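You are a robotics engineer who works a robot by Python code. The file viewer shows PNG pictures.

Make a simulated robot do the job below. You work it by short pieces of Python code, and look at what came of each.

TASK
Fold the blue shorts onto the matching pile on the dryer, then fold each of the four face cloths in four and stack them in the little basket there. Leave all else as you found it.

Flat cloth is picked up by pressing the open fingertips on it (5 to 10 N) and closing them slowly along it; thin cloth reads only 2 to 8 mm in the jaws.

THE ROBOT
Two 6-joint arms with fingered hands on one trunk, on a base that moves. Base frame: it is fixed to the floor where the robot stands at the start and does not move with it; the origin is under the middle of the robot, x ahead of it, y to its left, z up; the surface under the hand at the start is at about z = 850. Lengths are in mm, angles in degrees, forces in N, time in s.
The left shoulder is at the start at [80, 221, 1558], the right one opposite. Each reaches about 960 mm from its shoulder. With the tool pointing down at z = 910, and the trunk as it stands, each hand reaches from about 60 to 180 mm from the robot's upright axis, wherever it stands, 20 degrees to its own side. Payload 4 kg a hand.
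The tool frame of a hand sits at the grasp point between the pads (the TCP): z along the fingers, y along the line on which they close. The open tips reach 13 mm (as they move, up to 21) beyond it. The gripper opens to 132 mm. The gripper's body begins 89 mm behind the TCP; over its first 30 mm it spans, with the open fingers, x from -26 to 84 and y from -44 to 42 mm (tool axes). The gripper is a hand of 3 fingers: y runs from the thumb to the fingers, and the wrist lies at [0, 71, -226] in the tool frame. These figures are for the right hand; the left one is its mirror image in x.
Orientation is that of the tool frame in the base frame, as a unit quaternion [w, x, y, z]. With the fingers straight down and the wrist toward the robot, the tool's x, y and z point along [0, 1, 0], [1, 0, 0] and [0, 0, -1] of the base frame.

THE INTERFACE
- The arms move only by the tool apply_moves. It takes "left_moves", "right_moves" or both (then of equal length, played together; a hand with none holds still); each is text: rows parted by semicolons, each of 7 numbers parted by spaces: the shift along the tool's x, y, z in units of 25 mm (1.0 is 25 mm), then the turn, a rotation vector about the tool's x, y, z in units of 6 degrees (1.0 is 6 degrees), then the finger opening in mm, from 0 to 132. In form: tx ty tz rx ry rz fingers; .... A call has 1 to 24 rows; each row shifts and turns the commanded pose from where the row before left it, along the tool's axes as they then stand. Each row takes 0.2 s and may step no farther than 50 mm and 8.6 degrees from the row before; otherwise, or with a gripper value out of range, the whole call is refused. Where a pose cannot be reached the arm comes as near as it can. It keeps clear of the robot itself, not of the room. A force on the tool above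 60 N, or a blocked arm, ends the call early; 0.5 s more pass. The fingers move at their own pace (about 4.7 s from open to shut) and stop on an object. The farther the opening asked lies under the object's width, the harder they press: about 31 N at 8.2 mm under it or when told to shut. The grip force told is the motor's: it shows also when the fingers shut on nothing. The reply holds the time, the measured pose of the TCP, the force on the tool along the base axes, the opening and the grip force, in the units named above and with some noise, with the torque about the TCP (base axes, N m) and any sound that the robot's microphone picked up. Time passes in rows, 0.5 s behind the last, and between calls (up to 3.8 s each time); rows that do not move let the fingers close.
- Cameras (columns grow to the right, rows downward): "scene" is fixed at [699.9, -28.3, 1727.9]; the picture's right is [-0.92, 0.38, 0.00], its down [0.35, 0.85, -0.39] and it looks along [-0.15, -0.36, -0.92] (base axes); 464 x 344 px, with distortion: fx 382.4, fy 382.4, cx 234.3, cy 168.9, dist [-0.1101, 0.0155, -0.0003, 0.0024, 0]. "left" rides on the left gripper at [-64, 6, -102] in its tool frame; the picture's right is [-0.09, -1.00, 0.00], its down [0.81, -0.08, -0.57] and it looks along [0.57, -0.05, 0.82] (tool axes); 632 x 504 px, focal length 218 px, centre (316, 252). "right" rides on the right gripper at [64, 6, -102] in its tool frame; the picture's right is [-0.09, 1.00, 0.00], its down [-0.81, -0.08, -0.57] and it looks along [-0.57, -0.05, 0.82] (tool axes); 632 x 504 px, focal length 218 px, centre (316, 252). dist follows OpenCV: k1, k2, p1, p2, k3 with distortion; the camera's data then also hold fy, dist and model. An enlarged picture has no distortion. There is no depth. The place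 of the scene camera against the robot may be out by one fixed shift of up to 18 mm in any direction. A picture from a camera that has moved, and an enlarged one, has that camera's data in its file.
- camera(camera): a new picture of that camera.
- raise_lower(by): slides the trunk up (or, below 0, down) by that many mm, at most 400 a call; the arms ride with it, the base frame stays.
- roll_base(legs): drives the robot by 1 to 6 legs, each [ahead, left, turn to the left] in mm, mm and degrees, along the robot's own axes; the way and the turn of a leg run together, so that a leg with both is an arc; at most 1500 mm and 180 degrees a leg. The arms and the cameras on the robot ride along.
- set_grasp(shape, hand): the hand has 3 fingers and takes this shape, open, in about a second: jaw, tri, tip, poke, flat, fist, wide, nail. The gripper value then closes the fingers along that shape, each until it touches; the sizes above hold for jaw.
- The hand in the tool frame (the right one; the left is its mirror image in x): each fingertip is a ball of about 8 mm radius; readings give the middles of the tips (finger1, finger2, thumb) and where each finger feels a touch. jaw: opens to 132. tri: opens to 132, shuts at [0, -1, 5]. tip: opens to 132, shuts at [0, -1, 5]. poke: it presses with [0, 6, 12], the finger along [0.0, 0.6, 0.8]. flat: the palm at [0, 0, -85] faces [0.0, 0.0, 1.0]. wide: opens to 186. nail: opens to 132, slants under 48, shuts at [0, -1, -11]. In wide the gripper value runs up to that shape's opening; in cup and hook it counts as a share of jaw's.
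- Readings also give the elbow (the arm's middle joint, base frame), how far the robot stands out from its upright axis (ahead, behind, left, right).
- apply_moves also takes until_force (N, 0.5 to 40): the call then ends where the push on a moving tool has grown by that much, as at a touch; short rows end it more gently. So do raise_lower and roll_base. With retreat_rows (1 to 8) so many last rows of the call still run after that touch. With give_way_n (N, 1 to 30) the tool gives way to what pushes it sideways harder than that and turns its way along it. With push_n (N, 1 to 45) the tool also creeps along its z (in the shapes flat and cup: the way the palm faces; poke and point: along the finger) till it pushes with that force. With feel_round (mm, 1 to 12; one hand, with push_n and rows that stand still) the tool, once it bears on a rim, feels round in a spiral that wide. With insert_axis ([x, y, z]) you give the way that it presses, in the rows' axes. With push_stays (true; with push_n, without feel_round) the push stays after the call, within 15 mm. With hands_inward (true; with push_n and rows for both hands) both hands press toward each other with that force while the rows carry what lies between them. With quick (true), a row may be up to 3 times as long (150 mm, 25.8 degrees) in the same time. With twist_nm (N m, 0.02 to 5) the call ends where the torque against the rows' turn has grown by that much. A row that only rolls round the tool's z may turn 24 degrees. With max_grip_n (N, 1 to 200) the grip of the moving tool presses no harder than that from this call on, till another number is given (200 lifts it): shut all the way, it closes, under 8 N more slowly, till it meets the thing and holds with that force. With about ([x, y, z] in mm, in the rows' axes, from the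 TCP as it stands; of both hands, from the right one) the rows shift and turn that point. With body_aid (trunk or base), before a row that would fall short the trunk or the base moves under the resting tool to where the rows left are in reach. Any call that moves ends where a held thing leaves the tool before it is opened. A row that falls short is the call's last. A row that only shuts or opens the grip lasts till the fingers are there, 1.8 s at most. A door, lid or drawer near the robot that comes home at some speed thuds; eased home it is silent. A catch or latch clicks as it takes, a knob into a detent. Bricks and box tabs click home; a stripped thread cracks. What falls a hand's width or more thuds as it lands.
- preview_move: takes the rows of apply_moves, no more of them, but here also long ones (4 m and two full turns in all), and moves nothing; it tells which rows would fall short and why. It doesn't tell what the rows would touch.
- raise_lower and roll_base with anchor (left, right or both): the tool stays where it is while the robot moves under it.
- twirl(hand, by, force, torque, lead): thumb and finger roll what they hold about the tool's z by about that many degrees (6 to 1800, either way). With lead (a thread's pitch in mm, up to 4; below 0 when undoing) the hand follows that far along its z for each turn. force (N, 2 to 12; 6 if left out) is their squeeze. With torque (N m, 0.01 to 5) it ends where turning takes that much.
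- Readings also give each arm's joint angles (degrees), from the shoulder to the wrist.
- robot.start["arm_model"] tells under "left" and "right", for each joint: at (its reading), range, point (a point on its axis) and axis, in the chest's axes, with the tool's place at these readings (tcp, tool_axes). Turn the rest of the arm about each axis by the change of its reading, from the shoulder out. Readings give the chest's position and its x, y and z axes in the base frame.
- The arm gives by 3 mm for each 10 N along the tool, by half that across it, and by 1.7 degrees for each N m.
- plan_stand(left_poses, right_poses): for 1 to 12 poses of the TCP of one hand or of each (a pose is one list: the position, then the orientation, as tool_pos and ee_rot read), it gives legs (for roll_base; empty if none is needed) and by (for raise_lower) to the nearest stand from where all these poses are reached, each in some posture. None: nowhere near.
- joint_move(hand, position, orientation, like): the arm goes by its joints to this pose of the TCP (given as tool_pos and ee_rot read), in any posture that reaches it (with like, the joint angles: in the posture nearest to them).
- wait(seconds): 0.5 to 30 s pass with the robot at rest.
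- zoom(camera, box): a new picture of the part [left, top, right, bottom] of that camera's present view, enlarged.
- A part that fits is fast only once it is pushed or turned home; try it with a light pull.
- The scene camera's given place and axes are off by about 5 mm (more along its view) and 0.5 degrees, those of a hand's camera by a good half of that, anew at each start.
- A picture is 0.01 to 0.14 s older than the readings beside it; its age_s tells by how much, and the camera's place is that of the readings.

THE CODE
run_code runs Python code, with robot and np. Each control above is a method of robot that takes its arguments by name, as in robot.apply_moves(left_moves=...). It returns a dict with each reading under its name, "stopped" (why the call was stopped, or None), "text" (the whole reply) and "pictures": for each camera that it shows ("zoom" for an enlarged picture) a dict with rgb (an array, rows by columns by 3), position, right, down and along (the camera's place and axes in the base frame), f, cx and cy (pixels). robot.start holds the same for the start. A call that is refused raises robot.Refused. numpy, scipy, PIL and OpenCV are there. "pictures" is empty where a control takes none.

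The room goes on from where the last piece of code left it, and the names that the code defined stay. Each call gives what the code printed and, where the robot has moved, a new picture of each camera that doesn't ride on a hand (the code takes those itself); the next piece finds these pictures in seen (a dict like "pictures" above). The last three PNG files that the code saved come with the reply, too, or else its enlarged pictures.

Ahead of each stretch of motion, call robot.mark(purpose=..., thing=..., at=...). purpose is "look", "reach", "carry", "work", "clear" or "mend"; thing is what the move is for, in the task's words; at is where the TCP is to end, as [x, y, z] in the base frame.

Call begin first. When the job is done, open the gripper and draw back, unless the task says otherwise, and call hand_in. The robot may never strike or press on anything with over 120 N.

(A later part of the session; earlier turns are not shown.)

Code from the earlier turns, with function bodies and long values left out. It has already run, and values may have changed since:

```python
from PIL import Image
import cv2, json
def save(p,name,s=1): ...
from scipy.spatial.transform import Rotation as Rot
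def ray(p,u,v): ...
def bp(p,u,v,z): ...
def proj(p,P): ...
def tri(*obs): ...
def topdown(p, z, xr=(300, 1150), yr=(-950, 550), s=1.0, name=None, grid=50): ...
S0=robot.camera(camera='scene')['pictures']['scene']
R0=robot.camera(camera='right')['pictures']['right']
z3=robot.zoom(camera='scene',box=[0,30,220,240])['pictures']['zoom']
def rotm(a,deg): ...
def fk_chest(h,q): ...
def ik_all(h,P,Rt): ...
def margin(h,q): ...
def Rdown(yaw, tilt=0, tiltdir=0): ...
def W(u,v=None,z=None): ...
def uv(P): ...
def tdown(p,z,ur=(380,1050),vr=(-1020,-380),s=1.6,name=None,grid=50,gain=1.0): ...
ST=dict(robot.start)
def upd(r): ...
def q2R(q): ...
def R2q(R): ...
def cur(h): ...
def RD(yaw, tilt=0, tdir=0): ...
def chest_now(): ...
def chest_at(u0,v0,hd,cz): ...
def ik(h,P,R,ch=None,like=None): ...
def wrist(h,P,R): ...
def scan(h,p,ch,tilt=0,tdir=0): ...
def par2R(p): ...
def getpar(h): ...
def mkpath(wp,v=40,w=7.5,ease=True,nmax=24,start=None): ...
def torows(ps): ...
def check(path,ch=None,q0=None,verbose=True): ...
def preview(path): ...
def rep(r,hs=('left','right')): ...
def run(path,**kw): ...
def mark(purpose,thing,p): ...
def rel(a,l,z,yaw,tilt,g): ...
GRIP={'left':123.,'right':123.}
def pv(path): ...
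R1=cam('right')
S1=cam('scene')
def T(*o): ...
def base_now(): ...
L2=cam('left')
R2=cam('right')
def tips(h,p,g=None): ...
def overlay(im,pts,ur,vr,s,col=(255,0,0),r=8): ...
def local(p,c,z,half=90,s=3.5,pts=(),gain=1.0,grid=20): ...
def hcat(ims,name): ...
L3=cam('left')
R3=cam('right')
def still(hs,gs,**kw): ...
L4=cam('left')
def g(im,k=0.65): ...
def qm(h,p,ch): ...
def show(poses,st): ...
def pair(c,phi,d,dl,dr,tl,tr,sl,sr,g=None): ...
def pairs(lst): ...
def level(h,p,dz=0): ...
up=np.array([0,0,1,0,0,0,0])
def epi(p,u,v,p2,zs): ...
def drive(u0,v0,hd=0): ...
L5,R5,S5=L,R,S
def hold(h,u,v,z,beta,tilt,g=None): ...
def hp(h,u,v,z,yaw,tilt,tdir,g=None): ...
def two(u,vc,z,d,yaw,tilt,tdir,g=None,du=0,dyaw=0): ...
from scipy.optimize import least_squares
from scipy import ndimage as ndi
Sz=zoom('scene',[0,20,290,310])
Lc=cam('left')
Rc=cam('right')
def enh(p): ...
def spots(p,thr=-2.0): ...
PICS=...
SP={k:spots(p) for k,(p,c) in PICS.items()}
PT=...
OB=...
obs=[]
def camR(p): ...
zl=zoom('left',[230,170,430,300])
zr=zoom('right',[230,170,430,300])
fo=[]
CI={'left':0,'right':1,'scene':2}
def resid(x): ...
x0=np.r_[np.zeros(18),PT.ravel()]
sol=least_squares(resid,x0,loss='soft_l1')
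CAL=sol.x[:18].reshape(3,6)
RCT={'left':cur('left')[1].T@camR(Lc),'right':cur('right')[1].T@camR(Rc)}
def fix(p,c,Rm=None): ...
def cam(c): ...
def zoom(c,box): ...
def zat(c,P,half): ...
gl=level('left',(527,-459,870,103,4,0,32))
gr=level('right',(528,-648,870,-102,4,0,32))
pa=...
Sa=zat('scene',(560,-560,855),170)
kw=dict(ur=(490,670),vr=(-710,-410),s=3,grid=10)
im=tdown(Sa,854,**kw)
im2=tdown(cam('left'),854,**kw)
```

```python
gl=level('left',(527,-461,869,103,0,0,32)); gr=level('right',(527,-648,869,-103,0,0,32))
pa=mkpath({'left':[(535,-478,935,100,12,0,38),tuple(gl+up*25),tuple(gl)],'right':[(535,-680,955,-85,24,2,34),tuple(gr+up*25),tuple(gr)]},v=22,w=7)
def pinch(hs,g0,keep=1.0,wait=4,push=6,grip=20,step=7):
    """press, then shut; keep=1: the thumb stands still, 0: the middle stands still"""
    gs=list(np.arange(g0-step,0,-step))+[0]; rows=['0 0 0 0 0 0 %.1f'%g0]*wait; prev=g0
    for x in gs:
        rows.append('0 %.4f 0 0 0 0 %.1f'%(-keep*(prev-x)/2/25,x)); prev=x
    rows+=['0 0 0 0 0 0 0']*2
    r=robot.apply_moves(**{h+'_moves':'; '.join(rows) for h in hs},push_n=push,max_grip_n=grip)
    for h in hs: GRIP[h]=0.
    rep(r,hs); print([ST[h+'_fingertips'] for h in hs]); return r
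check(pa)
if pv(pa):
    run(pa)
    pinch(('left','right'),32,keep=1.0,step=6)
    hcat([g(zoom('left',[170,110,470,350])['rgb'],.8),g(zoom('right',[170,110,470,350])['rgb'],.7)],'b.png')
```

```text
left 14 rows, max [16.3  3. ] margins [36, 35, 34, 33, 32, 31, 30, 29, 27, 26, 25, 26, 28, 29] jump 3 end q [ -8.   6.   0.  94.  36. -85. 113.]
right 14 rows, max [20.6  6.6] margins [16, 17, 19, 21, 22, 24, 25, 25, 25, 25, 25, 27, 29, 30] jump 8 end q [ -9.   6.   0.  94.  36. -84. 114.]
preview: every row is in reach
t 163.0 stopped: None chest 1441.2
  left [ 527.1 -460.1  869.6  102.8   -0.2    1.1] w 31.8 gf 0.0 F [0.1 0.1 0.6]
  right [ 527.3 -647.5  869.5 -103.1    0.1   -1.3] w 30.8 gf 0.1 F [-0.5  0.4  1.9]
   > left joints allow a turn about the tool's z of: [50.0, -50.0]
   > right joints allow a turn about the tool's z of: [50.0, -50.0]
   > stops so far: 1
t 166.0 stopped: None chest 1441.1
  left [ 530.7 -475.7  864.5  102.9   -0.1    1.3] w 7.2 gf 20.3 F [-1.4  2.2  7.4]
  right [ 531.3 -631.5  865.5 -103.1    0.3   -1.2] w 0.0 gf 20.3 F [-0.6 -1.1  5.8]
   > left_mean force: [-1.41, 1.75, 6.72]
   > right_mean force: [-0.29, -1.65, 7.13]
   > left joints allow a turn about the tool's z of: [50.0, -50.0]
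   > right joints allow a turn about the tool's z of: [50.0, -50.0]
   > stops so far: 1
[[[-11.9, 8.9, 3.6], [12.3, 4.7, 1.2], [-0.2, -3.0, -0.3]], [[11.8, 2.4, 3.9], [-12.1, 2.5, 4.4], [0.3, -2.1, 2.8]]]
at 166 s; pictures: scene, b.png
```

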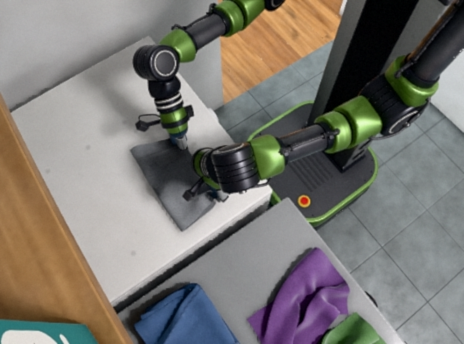

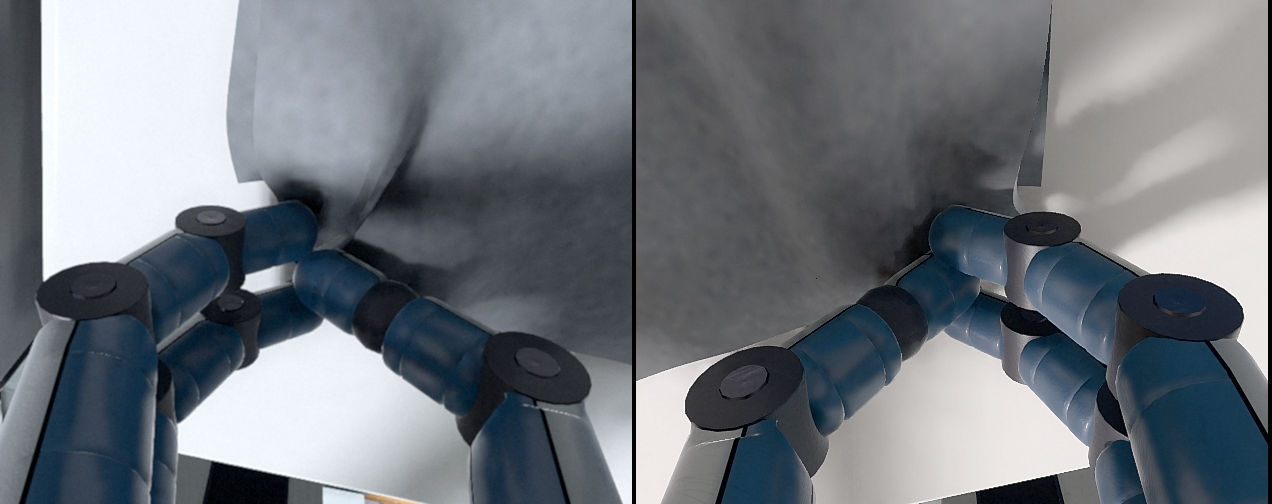

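```python
gr=level('right',(531,-649,869,-108,0,0,34),dz=3)
print(gr.round(1),[uv(t).round(1).tolist() for t in tips('right',gr)])
pa=mkpath({'right':[(531,-632,878,-103,0,-1,0),tuple(gr+up*18)]},v=6,w=5)
run(pa)
R=cam('right'); kw=dict(ur=(490,600),vr=(-700,-590),s=5,grid=10,gain=1.4)
im=tdown(zat('right',(540,-650,853),60),853,**kw); overlay(im,tips('right',gr),kw['ur'],kw['vr'],5,r=3)
hcat([im,g(R['rgb'])],'a.png')
```

```text
[ 531.  -649.   869.  -108.     0.7    2.2   34. ] [[534.8, -676.3, 863.0], [511.9, -668.9, 863.0], [538.8, -625.1, 866.0]]
t 168.3 stopped: None chest 1441.1
  right [ 530.6 -649.4  885.5 -107.8    0.4    2.3] w 32.8 gf 0.0 F [-0.   0.3  0.5]
   > right joints allow a turn about the tool's z of: [50.0, -50.0]
   > stops so far: 1
at 168 s; pictures: scene, a.png
```

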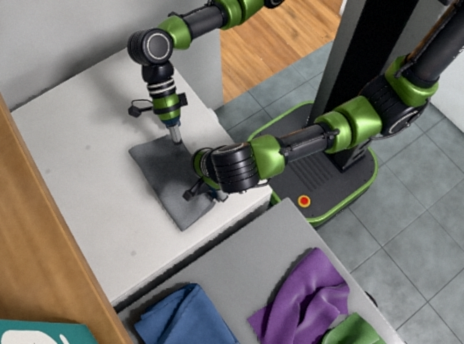

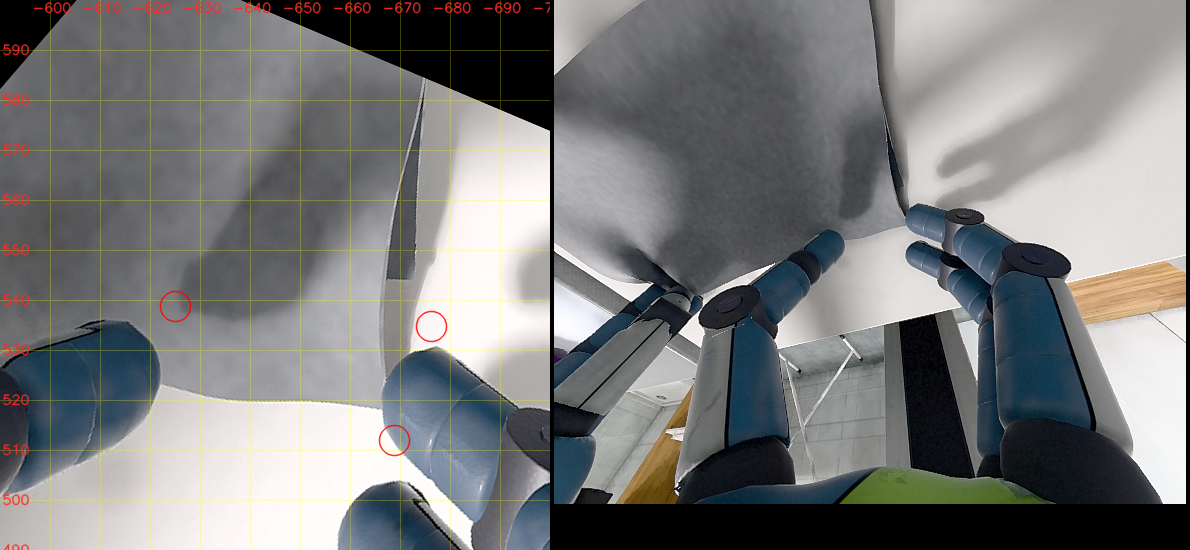

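```python
gr=level('right',(526,-632,869,-109,0,0,34),dz=1.5)
print([uv(t).round(1).tolist() for t in tips('right',gr)])
pa=mkpath({'right':[tuple(gr+up*9),tuple(gr)]},v=10,w=5)
run(pa)
pinch(('right',),34,keep=1.0,step=6)
hcat([g(cam('left')['rgb'],.8),g(zoom('right',[170,110,470,350])['rgb'],.6)],'b.png')
```

```text
[[529.2, -659.5, 863.8], [506.5, -651.7, 863.8], [534.2, -608.3, 865.3]]
t 170.6 stopped: None chest 1441.1
  right [ 526.7 -631.7  868.5 -108.8   -0.1    0.6] w 33.6 gf 0.1 F [-0.3 -0.   2.5]
   > right joints allow a turn about the tool's z of: [40.0, -60.0]
   > stops so far: 1
t 173.6 stopped: None chest 1441.2
  right [ 532.3 -616.3  864.6 -109.     0.     0.5] w 11.6 gf 20.0 F [-1.1 -1.7  7.6]
   > left_mean force: [-1.22, 1.83, 7.24]
   > right_mean force: [-0.56, -1.92, 6.91]
   > right joints allow a turn about the tool's z of: [40.0, -60.0]
   > stops so far: 1
[[[11.6, 10.3, 3.0], [-11.2, 9.9, 3.5], [-0.3, -7.5, 1.0]]]
at 174 s; pictures: scene, b.png
```

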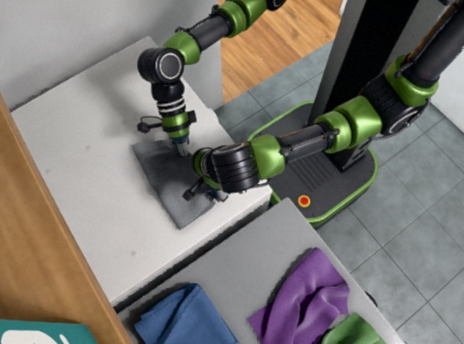

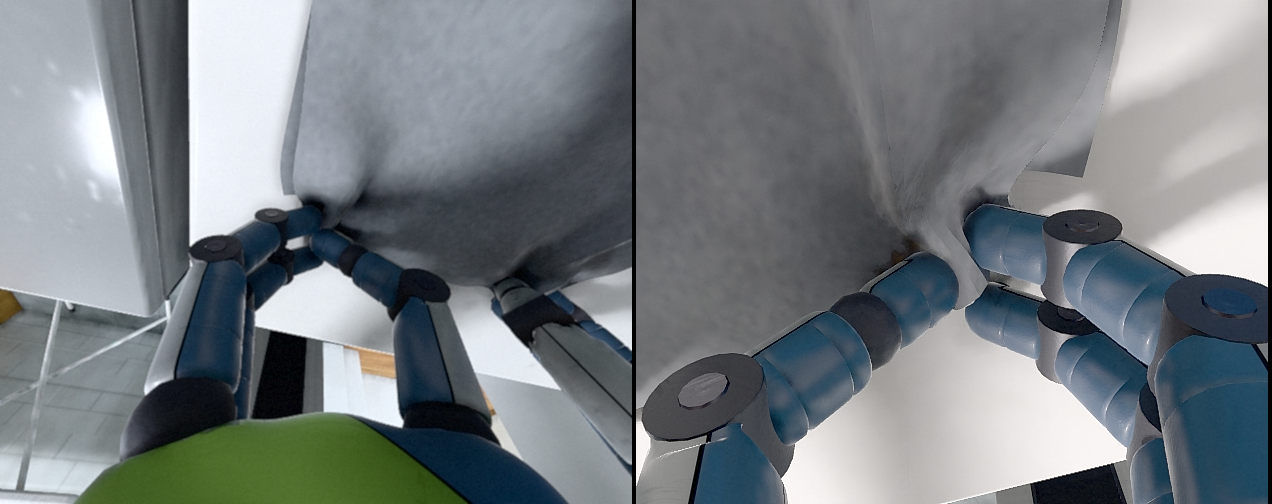

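```python
pl=getpar('left');pr=getpar('right')
def off(p,du=0,dv=0,dz=0,g=None): 
    q=np.array(p,float).copy(); q[0]+=du;q[1]+=dv;q[2]+=dz
    if g is not None: q[6]=g
    return tuple(q)
pa=mkpath({'left':[off(pl,6,0,20),off(pl,50,0,62),off(pl,36,0,38),off(pl,16,0,9)],'right':[off(pr,6,0,20),off(pr,51,0,62),off(pr,37,0,38),off(pr,18,0,9)]},v=11,w=5)
check(pa)
r=run(pa)
L=cam('left');R=cam('right')
kw=dict(ur=(490,690),vr=(-710,-410),s=2,grid=20)
hcat([tdown(p,854,**kw,gain=1.2) for p in (zat('scene',(570,-560,855),170),L,R)],'a.png')
hcat([g(L['rgb'],.9),g(R['rgb'],.7)],'b.png')
```

```text
left 16 rows, max [10.3  0. ] margins [31, 30, 28, 27, 27, 26, 25, 25, 24, 25, 26, 27, 28, 29, 30, 30] jump 1 end q [-10.   9.   0.  91.  35. -84. 114.]
right 16 rows, max [10.3  0. ] margins [37, 36, 34, 33, 33, 32, 31, 31, 30, 31, 32, 33, 34, 35, 36, 36] jump 1 end q [-12.   9.   0.  90.  35. -78. 121.]
t 177.3 stopped: None chest 1441.1
  left [ 546.6 -475.3  870.   102.8   -0.2    1.1] w 5.0 gf 19.9 F [ 0.2 -0.6  1. ]
  right [ 551.1 -616.2  871.8 -108.8   -0.1    0.5] w 10.4 gf 19.8 F [ 0.6 -0.2  1.9]
   > left joints allow a turn about the tool's z of: [50.0, -50.0]
   > right joints allow a turn about the tool's z of: [40.0, -60.0]
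   > stops so far: 1
at 177 s; pictures: scene, a.png, b.png
```

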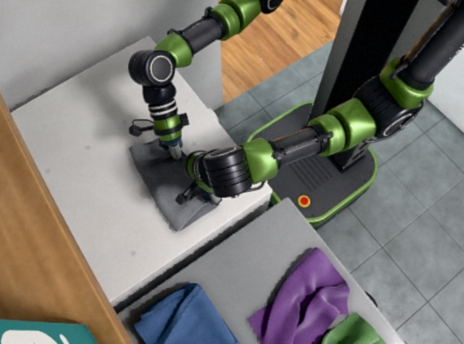

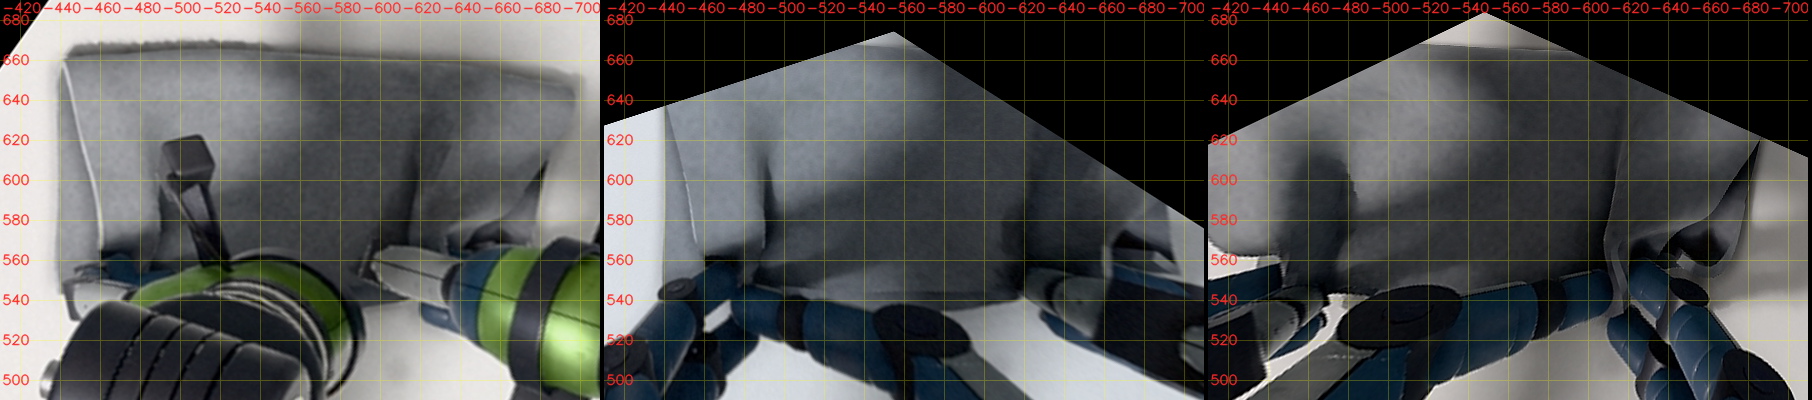

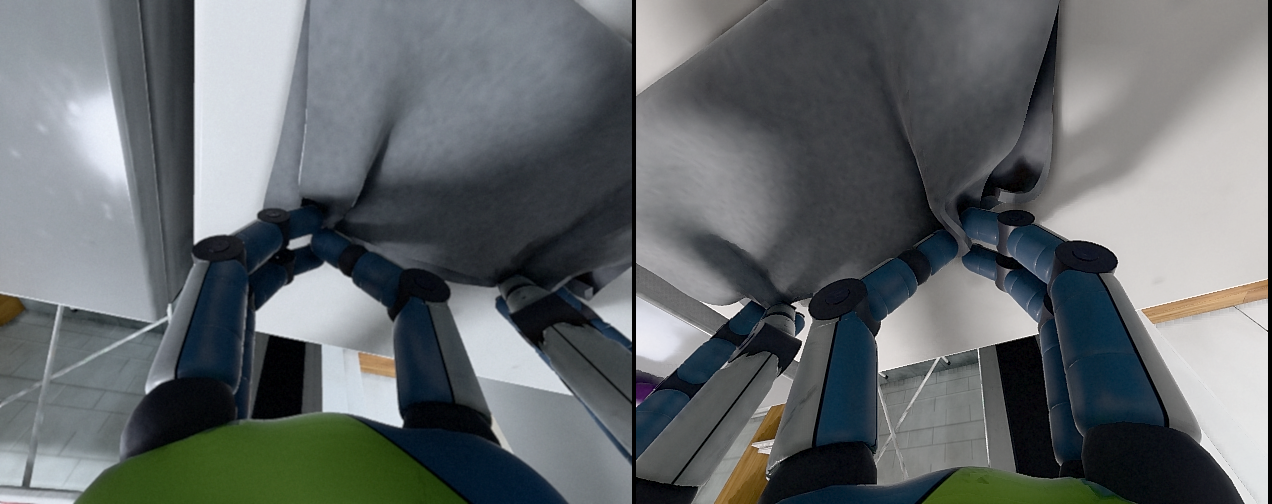

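```python
pl=getpar('left');pr=getpar('right')
rows='; '.join('0 %.4f 0 0 0 0 %.1f'%(6/2/25,x) for x in (12,18,24,30,36,42))
r=robot.apply_moves(left_moves=rows,right_moves=rows); GRIP['left']=GRIP['right']=42.; rep(r)
pl=getpar('left');pr=getpar('right')
pa=mkpath({'left':[off(pl,0,0,30),hp('left',570,-535,955,90,22,0,62)],'right':[off(pr,0,0,30),hp('right',560,-760,1020,60,50,-12,40)]},v=24,w=7)
check(pa)
if pv(pa):
    run(pa)
    L=cam('left');R=cam('right')
    kw=dict(ur=(490,690),vr=(-710,-410),s=2,grid=20)
    hcat([tdown(p,855,**kw,gain=1.2) for p in (zat('scene',(570,-560,855),170),L,R)],'a.png')
    hcat([g(L['rgb'],.9),g(zat('right',(590,-660,855),80)['rgb'],.7)],'b.png')
```

```text
t 179.0 stopped: None chest 1441.1
  left [ 542.5 -458.2  870.4  102.8   -0.2    1. ] w 48.8 gf 0.1 F [-0.2 -1.1  1. ]
  right [ 545.1 -633.2  870.7 -109.    -0.1    0.6] w 36.0 gf 13.7 F [0.2 0.6 0.8]
   > left joints allow a turn about the tool's z of: [50.0, -50.0]
   > right joints allow a turn about the tool's z of: [40.0, -60.0]
   > stops so far: 1
left 15 rows, max [17.   2.4] margins [28, 26, 24, 23, 23, 24, 24, 25, 27, 28, 29, 31, 33, 34, 34] jump 2 end q [-18.   6.   0. 106.  32. -80. 103.]
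right 15 rows, max [22.8  6.7] margins [34, 32, 29, 26, 24, 21, 20, 19, 17, 16, 16, 15, 15, 16, 16] jump 9 end q [ 14.  -5.   0. 121.  49. -99.  45.]
preview: every row is in reach
t 180.4 stopped: stopped in row 4 (right hand): the held thing left the tool; the commanded pose is now the measured one chest 1441.1
  left [ 543.6 -462.1  918.8  102.3    0.6    1.4] w 43.2 gf 0.1 F [-0.2 -0.1  0.3]
  right [ 545.2 -639.2  934.7 -106.9    2.6    0.7] w 41.8 gf 0.0 F [ 0.1 -0.   0. ]
   > left joints allow a turn about the tool's z of: [40.0, -50.0]
   > right joints allow a turn about the tool's z of: [40.0, -40.0]
   > stops so far: 1
   > stopped in row 4 (right hand): the held thing left the tool; the commanded pose is now the measured one
at 180 s; pictures: scene, a.png, b.png
```

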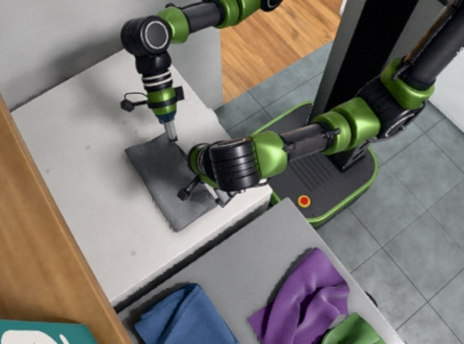

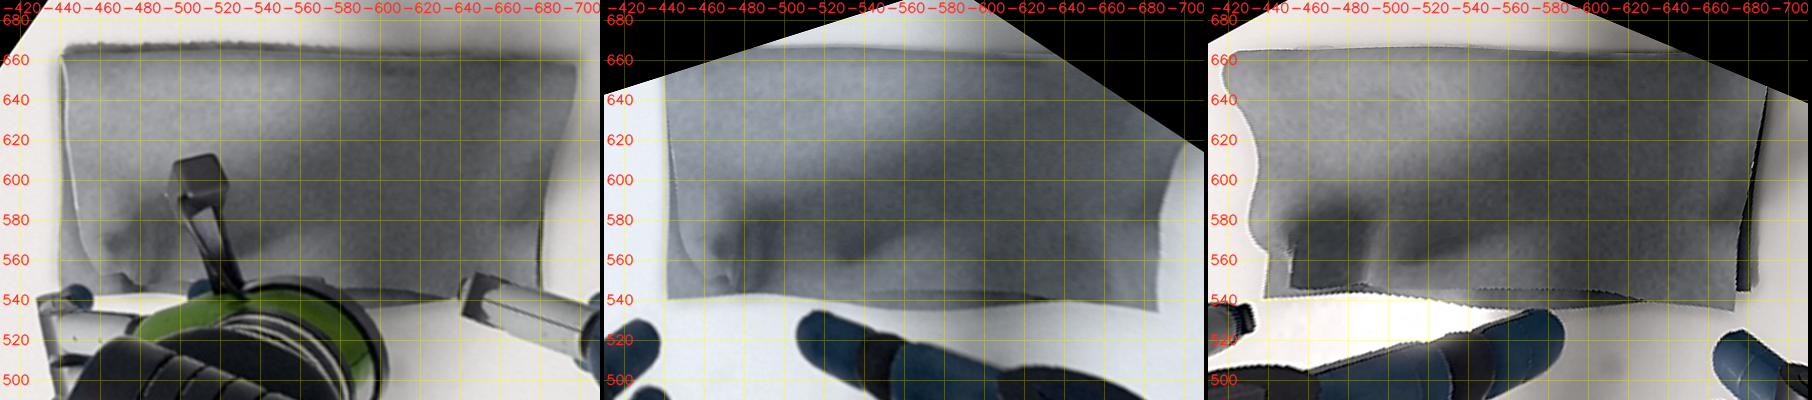

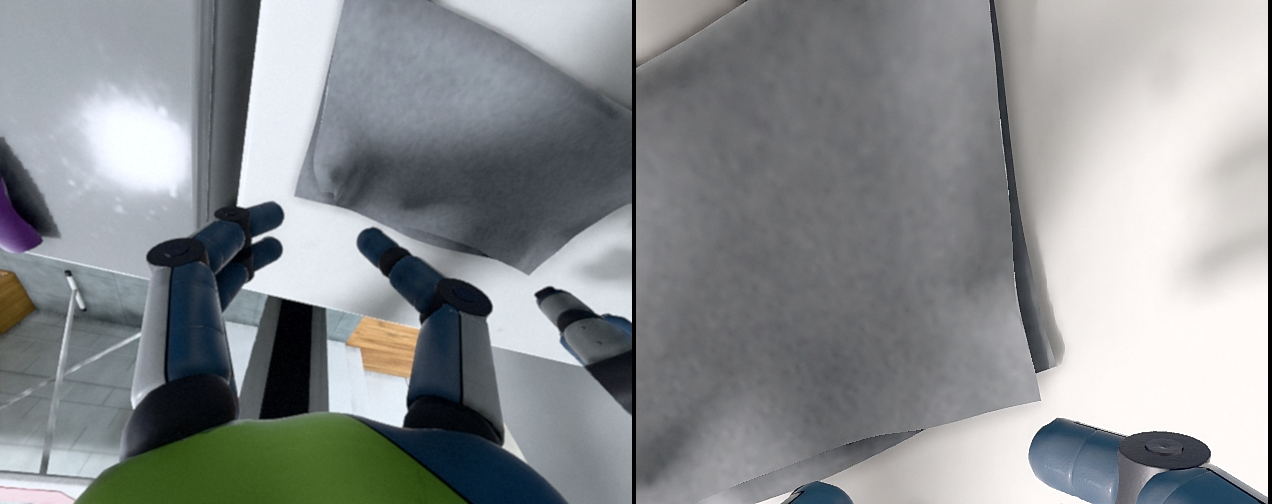

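```python
gl=level('left',(599,-563,873,89,20,0,60))
print(gl.round(1),[uv(t).round(1).tolist() for t in tips('left',gl)])
mark('reach','gray face cloth',gl)
pa=mkpath({'left':[(575,-540,925,92,15,3,58),off(gl,-6,0,22),tuple(gl)],'right':[hp('right',548,-700,975,85,26,-8,42),hp('right',556,-745,1008,67,44,-11,42),hp('right',560,-760,1020,60,50,-12,42)]},v=24,w=7)
check(pa)
if pv(pa):
    run(pa)
    pinch(('left',),60,keep=0,step=7,push=7,grip=15)
    hcat([g(cam('left')['rgb'],.9),g(zat('right',(600,-563,860),110)['rgb'],.7)],'b.png')
```

```text
[ 599.  -563.   873.    89.    20.1    3.5   60. ] [[589.7, -524.4, 866.7], [612.2, -525.1, 874.9], [600.2, -600.7, 866.7]]
left 12 rows, max [19.6  4.1] margins [24, 26, 28, 30, 32, 34, 36, 38, 41, 42, 44, 45] jump 3 end q [-22.  12.   0.  86.  29. -69. 100.]
right 12 rows, max [14.9  6.5] margins [27, 26, 25, 24, 23, 22, 21, 19, 18, 17, 16, 16] jump 8 end q [ 14.  -5.   0. 121.  49. -99.  45.]
preview: every row is in reach
t 184.1 stopped: None chest 1441.1
  left [ 598.7 -563.2  873.1   88.9   19.9    3.2] w 59.6 gf 0.1 F [-0.7 -0.3  0.5]
  right [ 559.7 -759.9 1020.3  -60.2   48.8   10.3] w 42.2 gf 0.0 F [-1.5  0.5 -0.8]
   > left joints allow a turn about the tool's z of: [90.0, -50.0]
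   > right joints allow a turn about the tool's z of: [110.0, -220.0]
   > stops so far: 1
t 189.5 stopped: None chest 1441.1
  left [ 602.  -562.6  869.4   88.8   20.1    3.5] w 16.0 gf 15.3 F [-0.8  1.6  8.2]
   > left_mean force: [-0.96, 0.47, 5.94]
   > right_mean force: [-1.46, 0.1, -0.55]
   > left joints allow a turn about the tool's z of: [290.0, -50.0]
   > stops so far: 1
[[[-11.8, 12.7, 4.0], [12.5, 13.9, 3.3], [0.5, -10.3, 2.8]]]
at 190 s; pictures: scene, b.png
```

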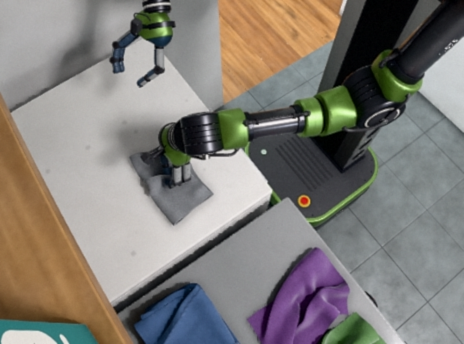

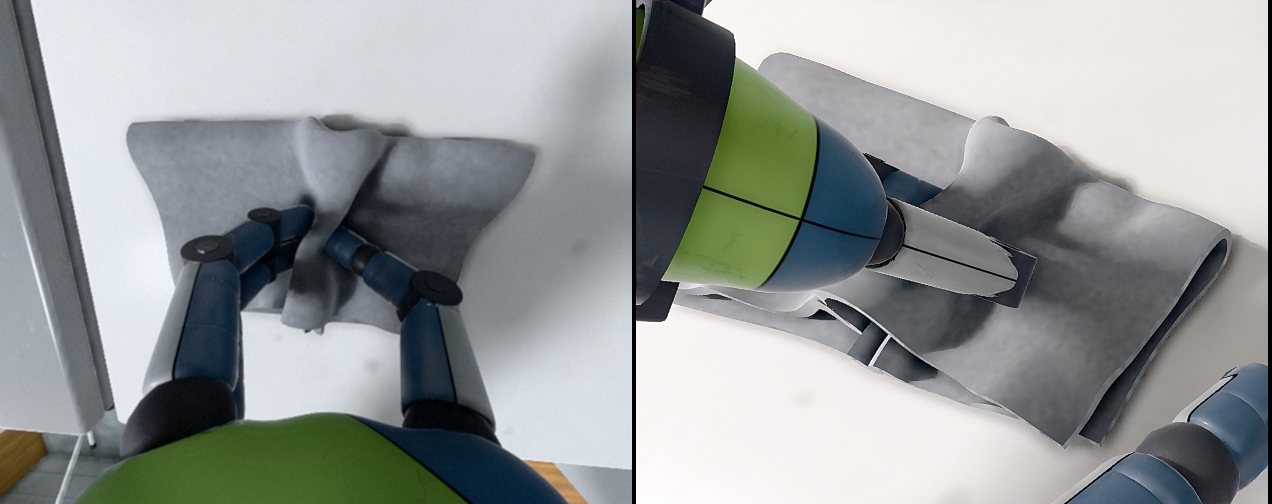

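```python
mark('carry','gray face cloth',(829,85,880))
pa=mkpath({'left':[(603,-562,920,89,21,3),(625,-500,1025,90,28,0)]},v=20,w=5)
check(pa); run(pa)
hcat([g(cam('left')['rgb'],.9),g(zat('right',(625,-500,970),110)['rgb'],.7),cv2.resize(zat('scene',(625,-500,970),110)['rgb'],None,fx=1.45,fy=1.45)],'b.png')
for v0 in (-120,-60):
  for cz in (1441,1400,1360):
    show([('left',(820,-60,1015,90,30,0)),('left',(829,20,930,90,22,-5)),('left',(829,85,882,90,20,-10)),('left',(829,85,882,90,24,-10)),('left',(829,105,890,90,22,-5)),('right',off(getpar('right'),0,v0+560,cz-1441))],(28,v0,0,cz))
```

```text
left 11 rows, max [19.4  1.4] margins [45, 43, 41, 38, 36, 35, 33, 31, 30, 29, 29] jump 3 end q [-12.  12.   0. 108.  34. -86. 100.]
t 192.2 stopped: None chest 1441.1
  left [ 624.4 -499.4 1020.5   90.1   28.     0.1] w 14.4 gf 15.0 F [ 0.5 -0.7 -1.1]
   > left joints allow a turn about the tool's z of: [40.0, -60.0]
   > stops so far: 1
(28, -120, 0, 1441)  l:43(e64) l:32(e34) l:-99 l:-99 l:-99 r:15(e122)
(28, -120, 0, 1400)  l:38(e69) l:39(e45) l:-99 l:23(e25) l:27(e29) r:15(e122)
(28, -120, 0, 1360)  l:34(e72) l:35(e52) l:30(e32) l:36(e40) l:35(e42) r:15(e122)
(28, -60, 0, 1441)  l:48(e60) l:30(e32) l:-99 l:-99 l:-99 r:15(e122)
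(28, -60, 0, 1400)  l:43(e65) l:42(e44) l:-99 l:28(e30) l:32(e34) r:15(e122)
(28, -60, 0, 1360)  l:38(e68) l:39(e52) l:34(e36) l:40(e43) l:38(e45) r:15(e122)
at 192 s; pictures: scene, b.png
```

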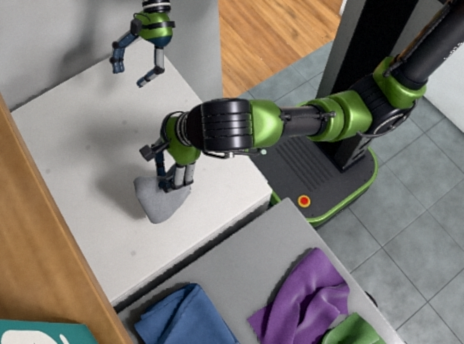

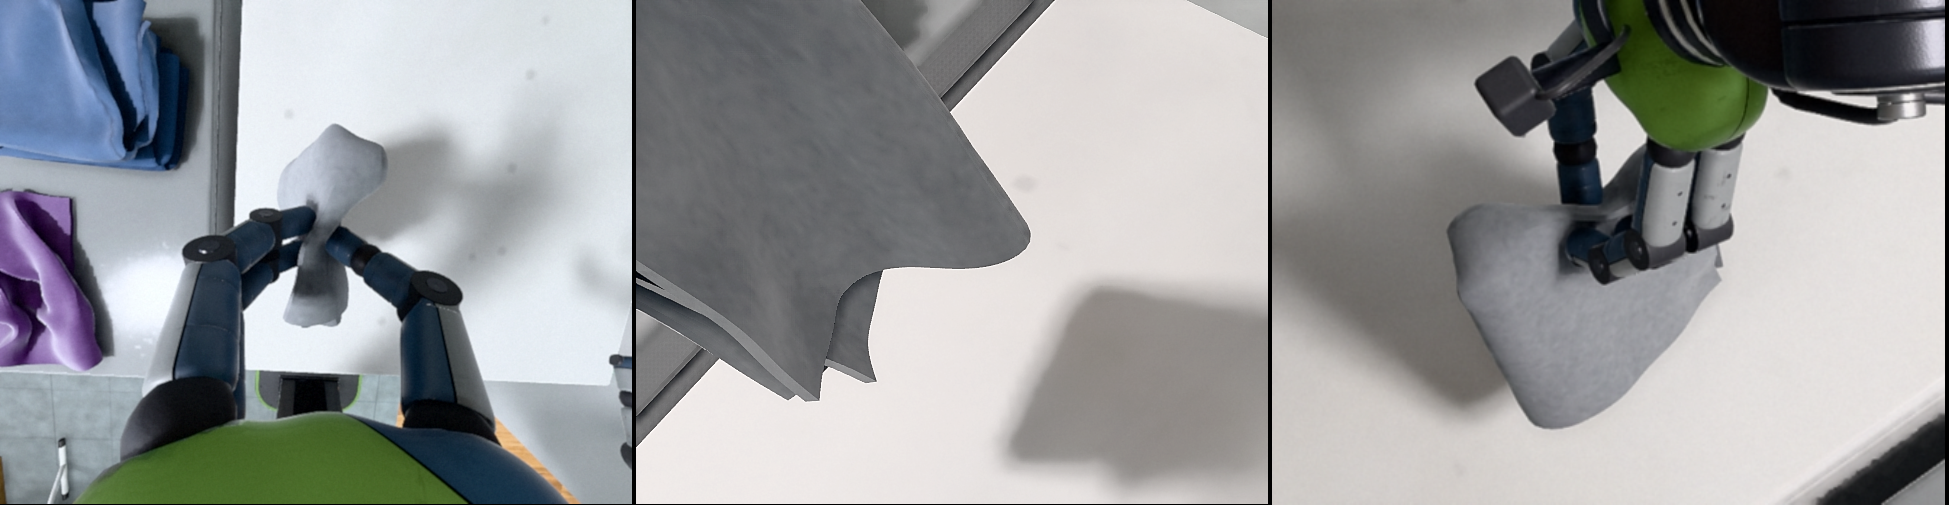

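```python
R=cam('right'); z=zoom('right',[0,0,300,260]); s=zat('scene',(625,-500,970),110)
hcat([g(R['rgb'],.8),g(z['rgb'],.7)],'a.png')
zr_=zat('right',(625,-500,970),110)
for px in [(394,238),(175,401),(238,381)]:
    print(px,[uv(bp(zr_,*px,zz)).round().tolist() for zz in (900,915,930)])
print([uv(bp(s,272/1.45,425/1.45,zz)).round().tolist() for zz in (900,915,930)])
```

```text
(394, 238) [[697.0, -530.0, 900.0], [685.0, -544.0, 915.0], [674.0, -558.0, 930.0]]
(175, 401) [[583.0, -502.0, 900.0], [579.0, -518.0, 915.0], [575.0, -534.0, 930.0]]
(238, 381) [[602.0, -516.0, 900.0], [596.0, -531.0, 915.0], [591.0, -546.0, 930.0]]
[[692.0, -475.0, 900.0], [692.0, -470.0, 915.0], [692.0, -464.0, 930.0]]
at 193 s; pictures: a.png
```

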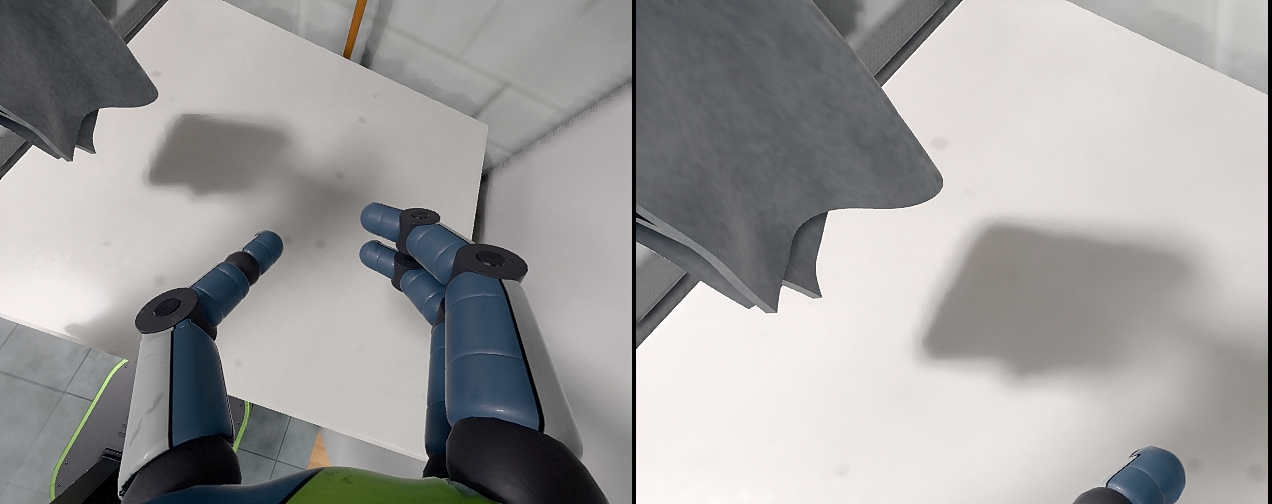

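```python
pa=mkpath({'left':[(625,-560,1105,90,32,0)]},v=25,w=5)
check(pa); run(pa)
r=drive(26,-70)
r=robot.raise_lower(by=-66); rep(r)
pa=mkpath({'left':[(730,-88,1055,90,32,0),(829,-88,1035,90,30,-3)]},v=25,w=5)
check(pa)
print([uv(wrist('left',W(p[:3]),par2R(p))).round().tolist() for p in pa['left'][::3]])
if pv(pa):
    run(pa)
    L=cam('left'); save(L,'b.png',1.6)
    kw=dict(ur=(680,980),vr=(-130,220),s=2,grid=20)
    hcat([tdown(L,950,**kw),tdown(L,855,**kw)],'a.png')
```

```text
left 7 rows, max [20.   0.8] margins [29, 29, 28, 27, 26, 26, 26] jump 2 end q [-20.  18.   0. 113.  28. -89. 109.]
t 195.1 stopped: None chest 1441.1
  left [ 625.2 -560.5 1105.7   90.3   31.9   -0.2] w 14.4 gf 15.2 F [ 1.2 -0.2 -1.5]
   > left joints allow a turn about the tool's z of: [40.0, -60.0]
   > stops so far: 1
t 198.2 stopped: None chest 1441.1
  left [ 628.6  -69.7 1105.7   90.7   32.     0.4] w 14.4 gf 15.6 F [ 0.8 -0.5 -1.4]
  right [ 565.4 -269.6 1020.6  -59.6   48.7   10.9] w 42.2 gf 0.0 F [-1.1  0.8 -0.2]
   > stops so far: 1
base [ 23.5 -77.3   0.9]
t 199.5 stopped: None chest 1374.8
  left [ 629.8  -68.5 1040.1   90.9   32.1    0.3] w 14.4 gf 15.3 F [ 0.7 -0.9 -1.2]
  right [ 566.1 -268.3  955.6  -59.6   48.7   10.9] w 42.2 gf 0.0 F [-1.3  0.6  0.2]
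   > stops so far: 1
left 11 rows, max [22.3  1. ] margins [26, 26, 27, 28, 30, 31, 33, 35, 38, 40, 41] jump 7 end q [-15.  47.   0.  62.  37. -73.  94.]
[[509.0, 1.0, 1231.0], [553.0, -11.0, 1242.0], [620.0, -17.0, 1246.0], [691.0, -9.0, 1235.0]]
preview: every row is in reach
t 202.2 stopped: None chest 1375.1
  left [ 827.6  -87.7 1034.4   90.2   30.    -2.6] w 14.4 gf 14.9 F [ 0.1 -0.6 -0.8]
   > left joints allow a turn about the tool's z of: [100.0, -60.0]
   > stops so far: 1
at 202 s; pictures: scene, b.png, a.png
```

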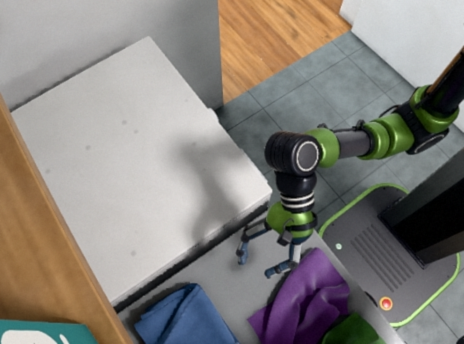

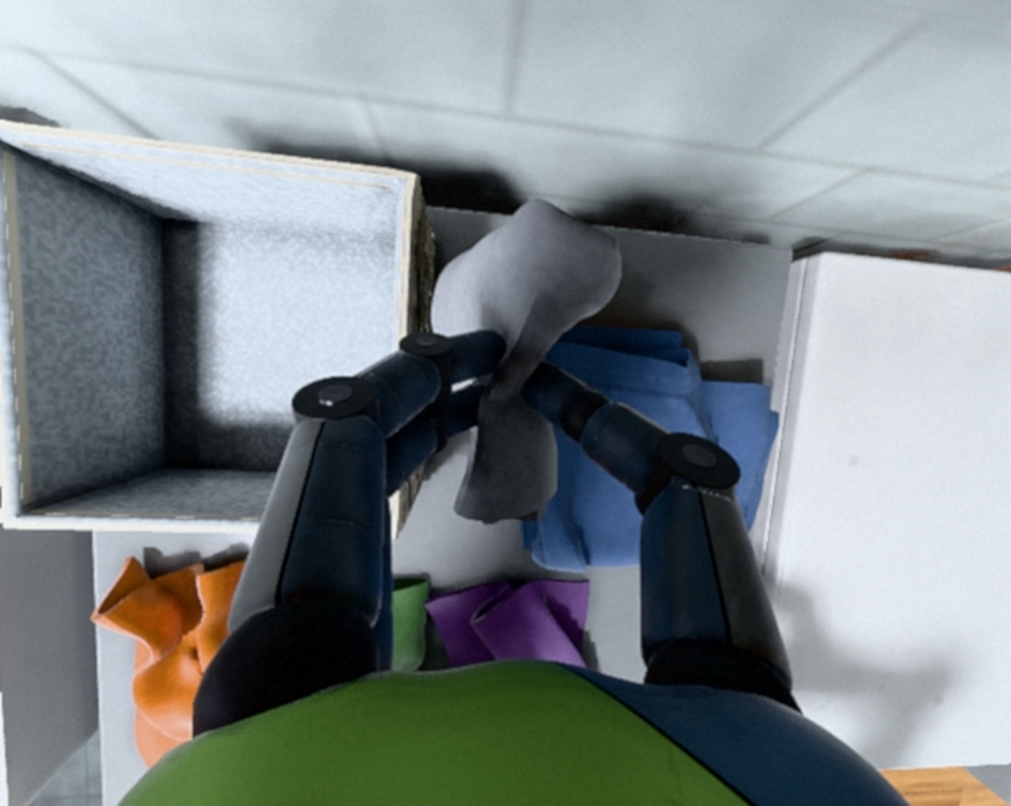

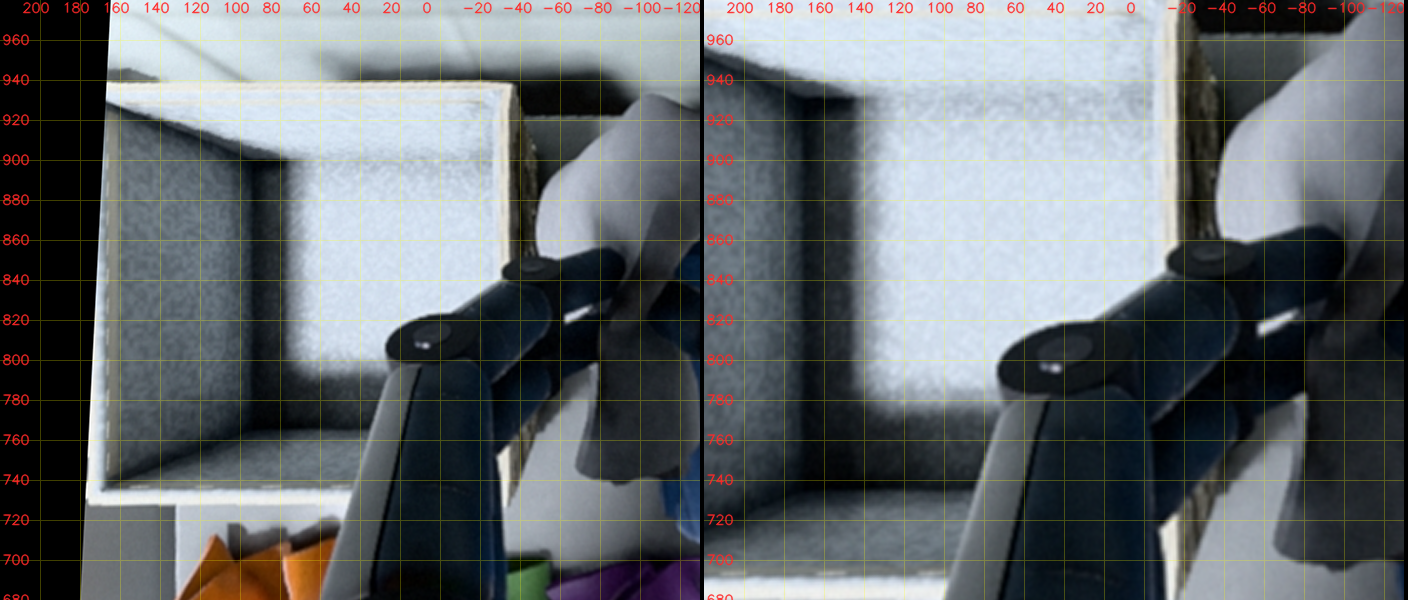

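```python
pa=mkpath({'left':[(828,-35,1015,90,27,-8),(828,20,990,90,24,-10),(828,56,958,90,22,-9),(828,73,925,90,21,-7)]},v=14,w=5)
check(pa)
if pv(pa):
    run(pa)
    L=cam('left'); save(L,'b.png',1.6)
```

```text
left 17 rows, max [13.3  1.6] margins [41, 40, 39, 39, 38, 37, 36, 36, 35, 35, 34, 34, 35, 35, 36, 37, 37] jump 2 end q [  1.  49.   0.  42.  49. -77.  75.]
preview: every row is in reach
t 206.3 stopped: None chest 1375.1
  left [829.3  72.7 924.1  90.   21.   -7.5] w 14.4 gf 15.1 F [ 0.3  0.  -0.3]
   > left joints allow a turn about the tool's z of: [30.0, -80.0]
   > stops so far: 1
at 206 s; pictures: scene, b.png
```

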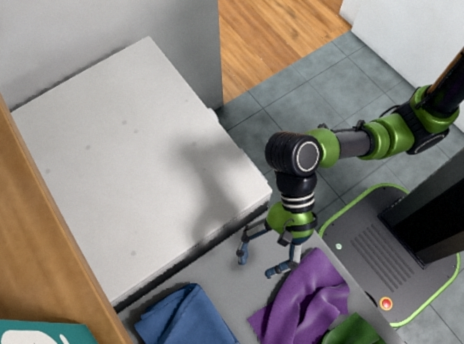

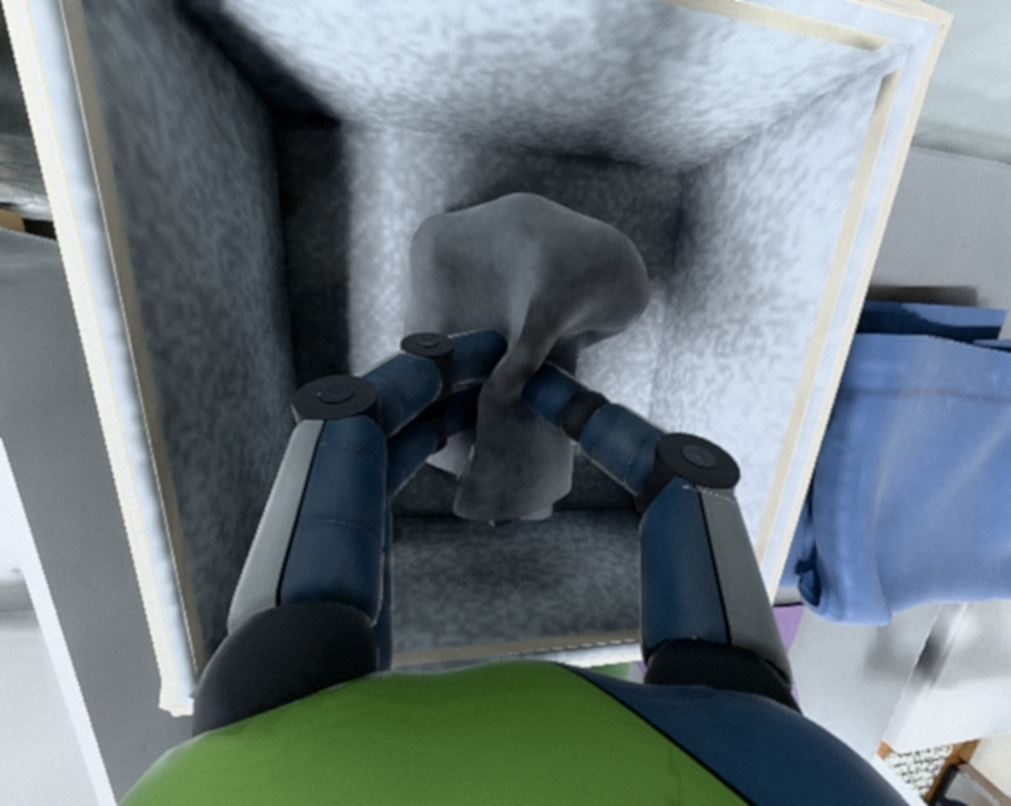

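```python
mark('mend','gray face cloth',(829,88,884))
pa=mkpath({'left':[(828,62,990,90,25,-10),(828,5,1045,90,30,-14),(828,-85,1035,90,29,-18)]},v=24,w=5)
check(pa); print([uv(wrist('left',W(p[:3]),par2R(p))).round().tolist() for p in pa['left'][::2]])
if pv(pa): run(pa)
pb=mkpath({'left':[(828,-50,1003,90,25,-24),(828,-12,974,90,22,-28),(828,18,940,90,21,-28),(828,42,917,90,20,-26)]},v=13,w=5)
check(pb)
if pv(pb):
    run(pb)
    L=cam('left'); save(L,'b.png',1.6)
```

```text
left 13 rows, max [21.5  1.9] margins [37, 35, 33, 32, 32, 32, 33, 34, 36, 38, 40, 41, 42] jump 5 end q [-10.  46.   0.  61.  55. -73.  87.]
[[750.0, 172.0, 1124.0], [745.0, 173.0, 1145.0], [736.0, 170.0, 1179.0], [726.0, 154.0, 1206.0], [721.0, 124.0, 1218.0], [722.0, 88.0, 1212.0], [725.0, 56.0, 1203.0]]
preview: every row is in reach
t 209.5 stopped: None chest 1375.1
  left [ 827.6  -85.4 1034.9   89.9   29.   -18. ] w 14.4 gf 15.1 F [ 0.6 -0.4 -1.4]
   > left joints allow a turn about the tool's z of: [280.0, -70.0]
   > stops so far: 1
left 16 rows, max [12.3  1.9] margins [42, 41, 41, 40, 39, 38, 38, 37, 36, 33, 30, 25, 18, -99, -99, -99] jump 7 end q [  3.  57.   0.  21.  72. -77.  60.]
preview: left hand would fall short: row 16 (row 16: the arm is stretched; short by 4.0 mm and 0.0 degrees; the last pose is in reach with the trunk moved by -50.0 mm; with body_aid the robot looks for a place from which the rows are in reach)
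at 210 s; pictures: scene
```

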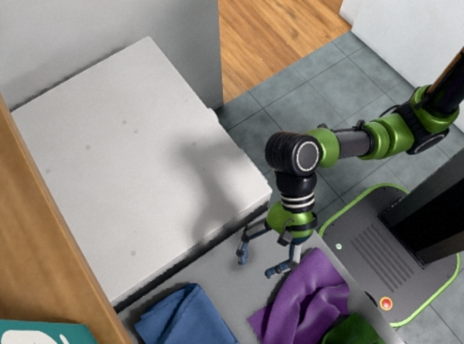

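```python
pb=mkpath({'left':[(826,-50,1003,90,28,-24),(825,-12,974,90,27,-27),(825,18,940,90,27,-27),(825,42,917,90,27,-25)]},v=13,w=5)
check(pb)
if pv(pb):
    run(pb)
    L=cam('left'); save(L,'b.png',1.6)
```

```text
left 16 rows, max [12.3  1.7] margins [42, 42, 41, 41, 41, 40, 39, 39, 38, 38, 38, 38, 37, 35, 34, 33] jump 3 end q [  4.  47.   0.  36.  70. -76.  60.]
preview: every row is in reach
t 216.8 stopped: None chest 1375.1
  left [825.5  42.4 916.8  90.1  26.9 -25.1] w 13.6 gf 15.1 F [-0.1 -0.2 -0.6]
   > left joints allow a turn about the tool's z of: [30.0, -80.0]
   > stops so far: 1
at 217 s; pictures: scene, b.png
```

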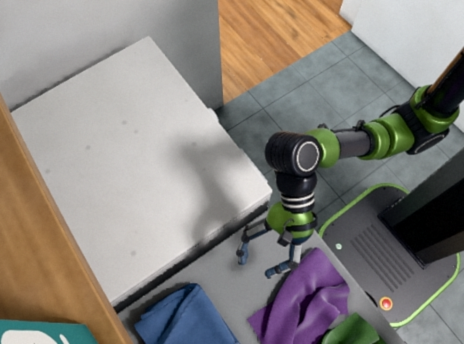

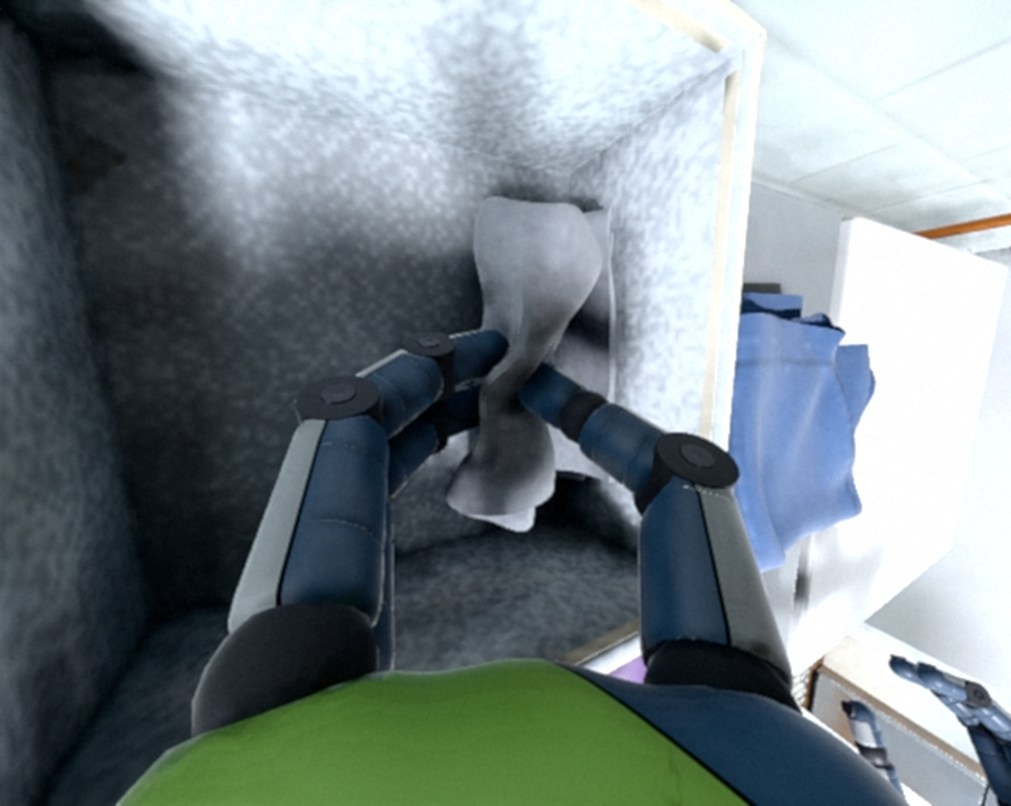

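```python
pb=mkpath({'left':[(826,70,897,90,27,-19),(827,89,884,90,27,-12)]},v=11,w=5)
check(pb)
if pv(pb):
    run(pb)
    L=cam('left'); Image.fromarray(g(L['rgb'],.8)).resize((1011,806),Image.LANCZOS).save('b.png')
    hcat([tdown(L,866,ur=(720,950),vr=(-50,190),s=2.5,grid=20,gain=1.3)],'a.png')
```

```text
left 8 rows, max [9.2 2.6] margins [33, 32, 32, 32, 33, 34, 35, 35] jump 4 end q [  4.  46.   0.  38.  58. -72.  61.]
preview: every row is in reach
t 218.9 stopped: None chest 1375.1
  left [826.8  88.8 885.8  89.9  26.9 -11.7] w 12.0 gf 15.2 F [ 0.  -1.7  0.8]
   > left joints allow a turn about the tool's z of: [30.0, -80.0]
   > stops so far: 1
at 219 s; pictures: scene, b.png, a.png
```

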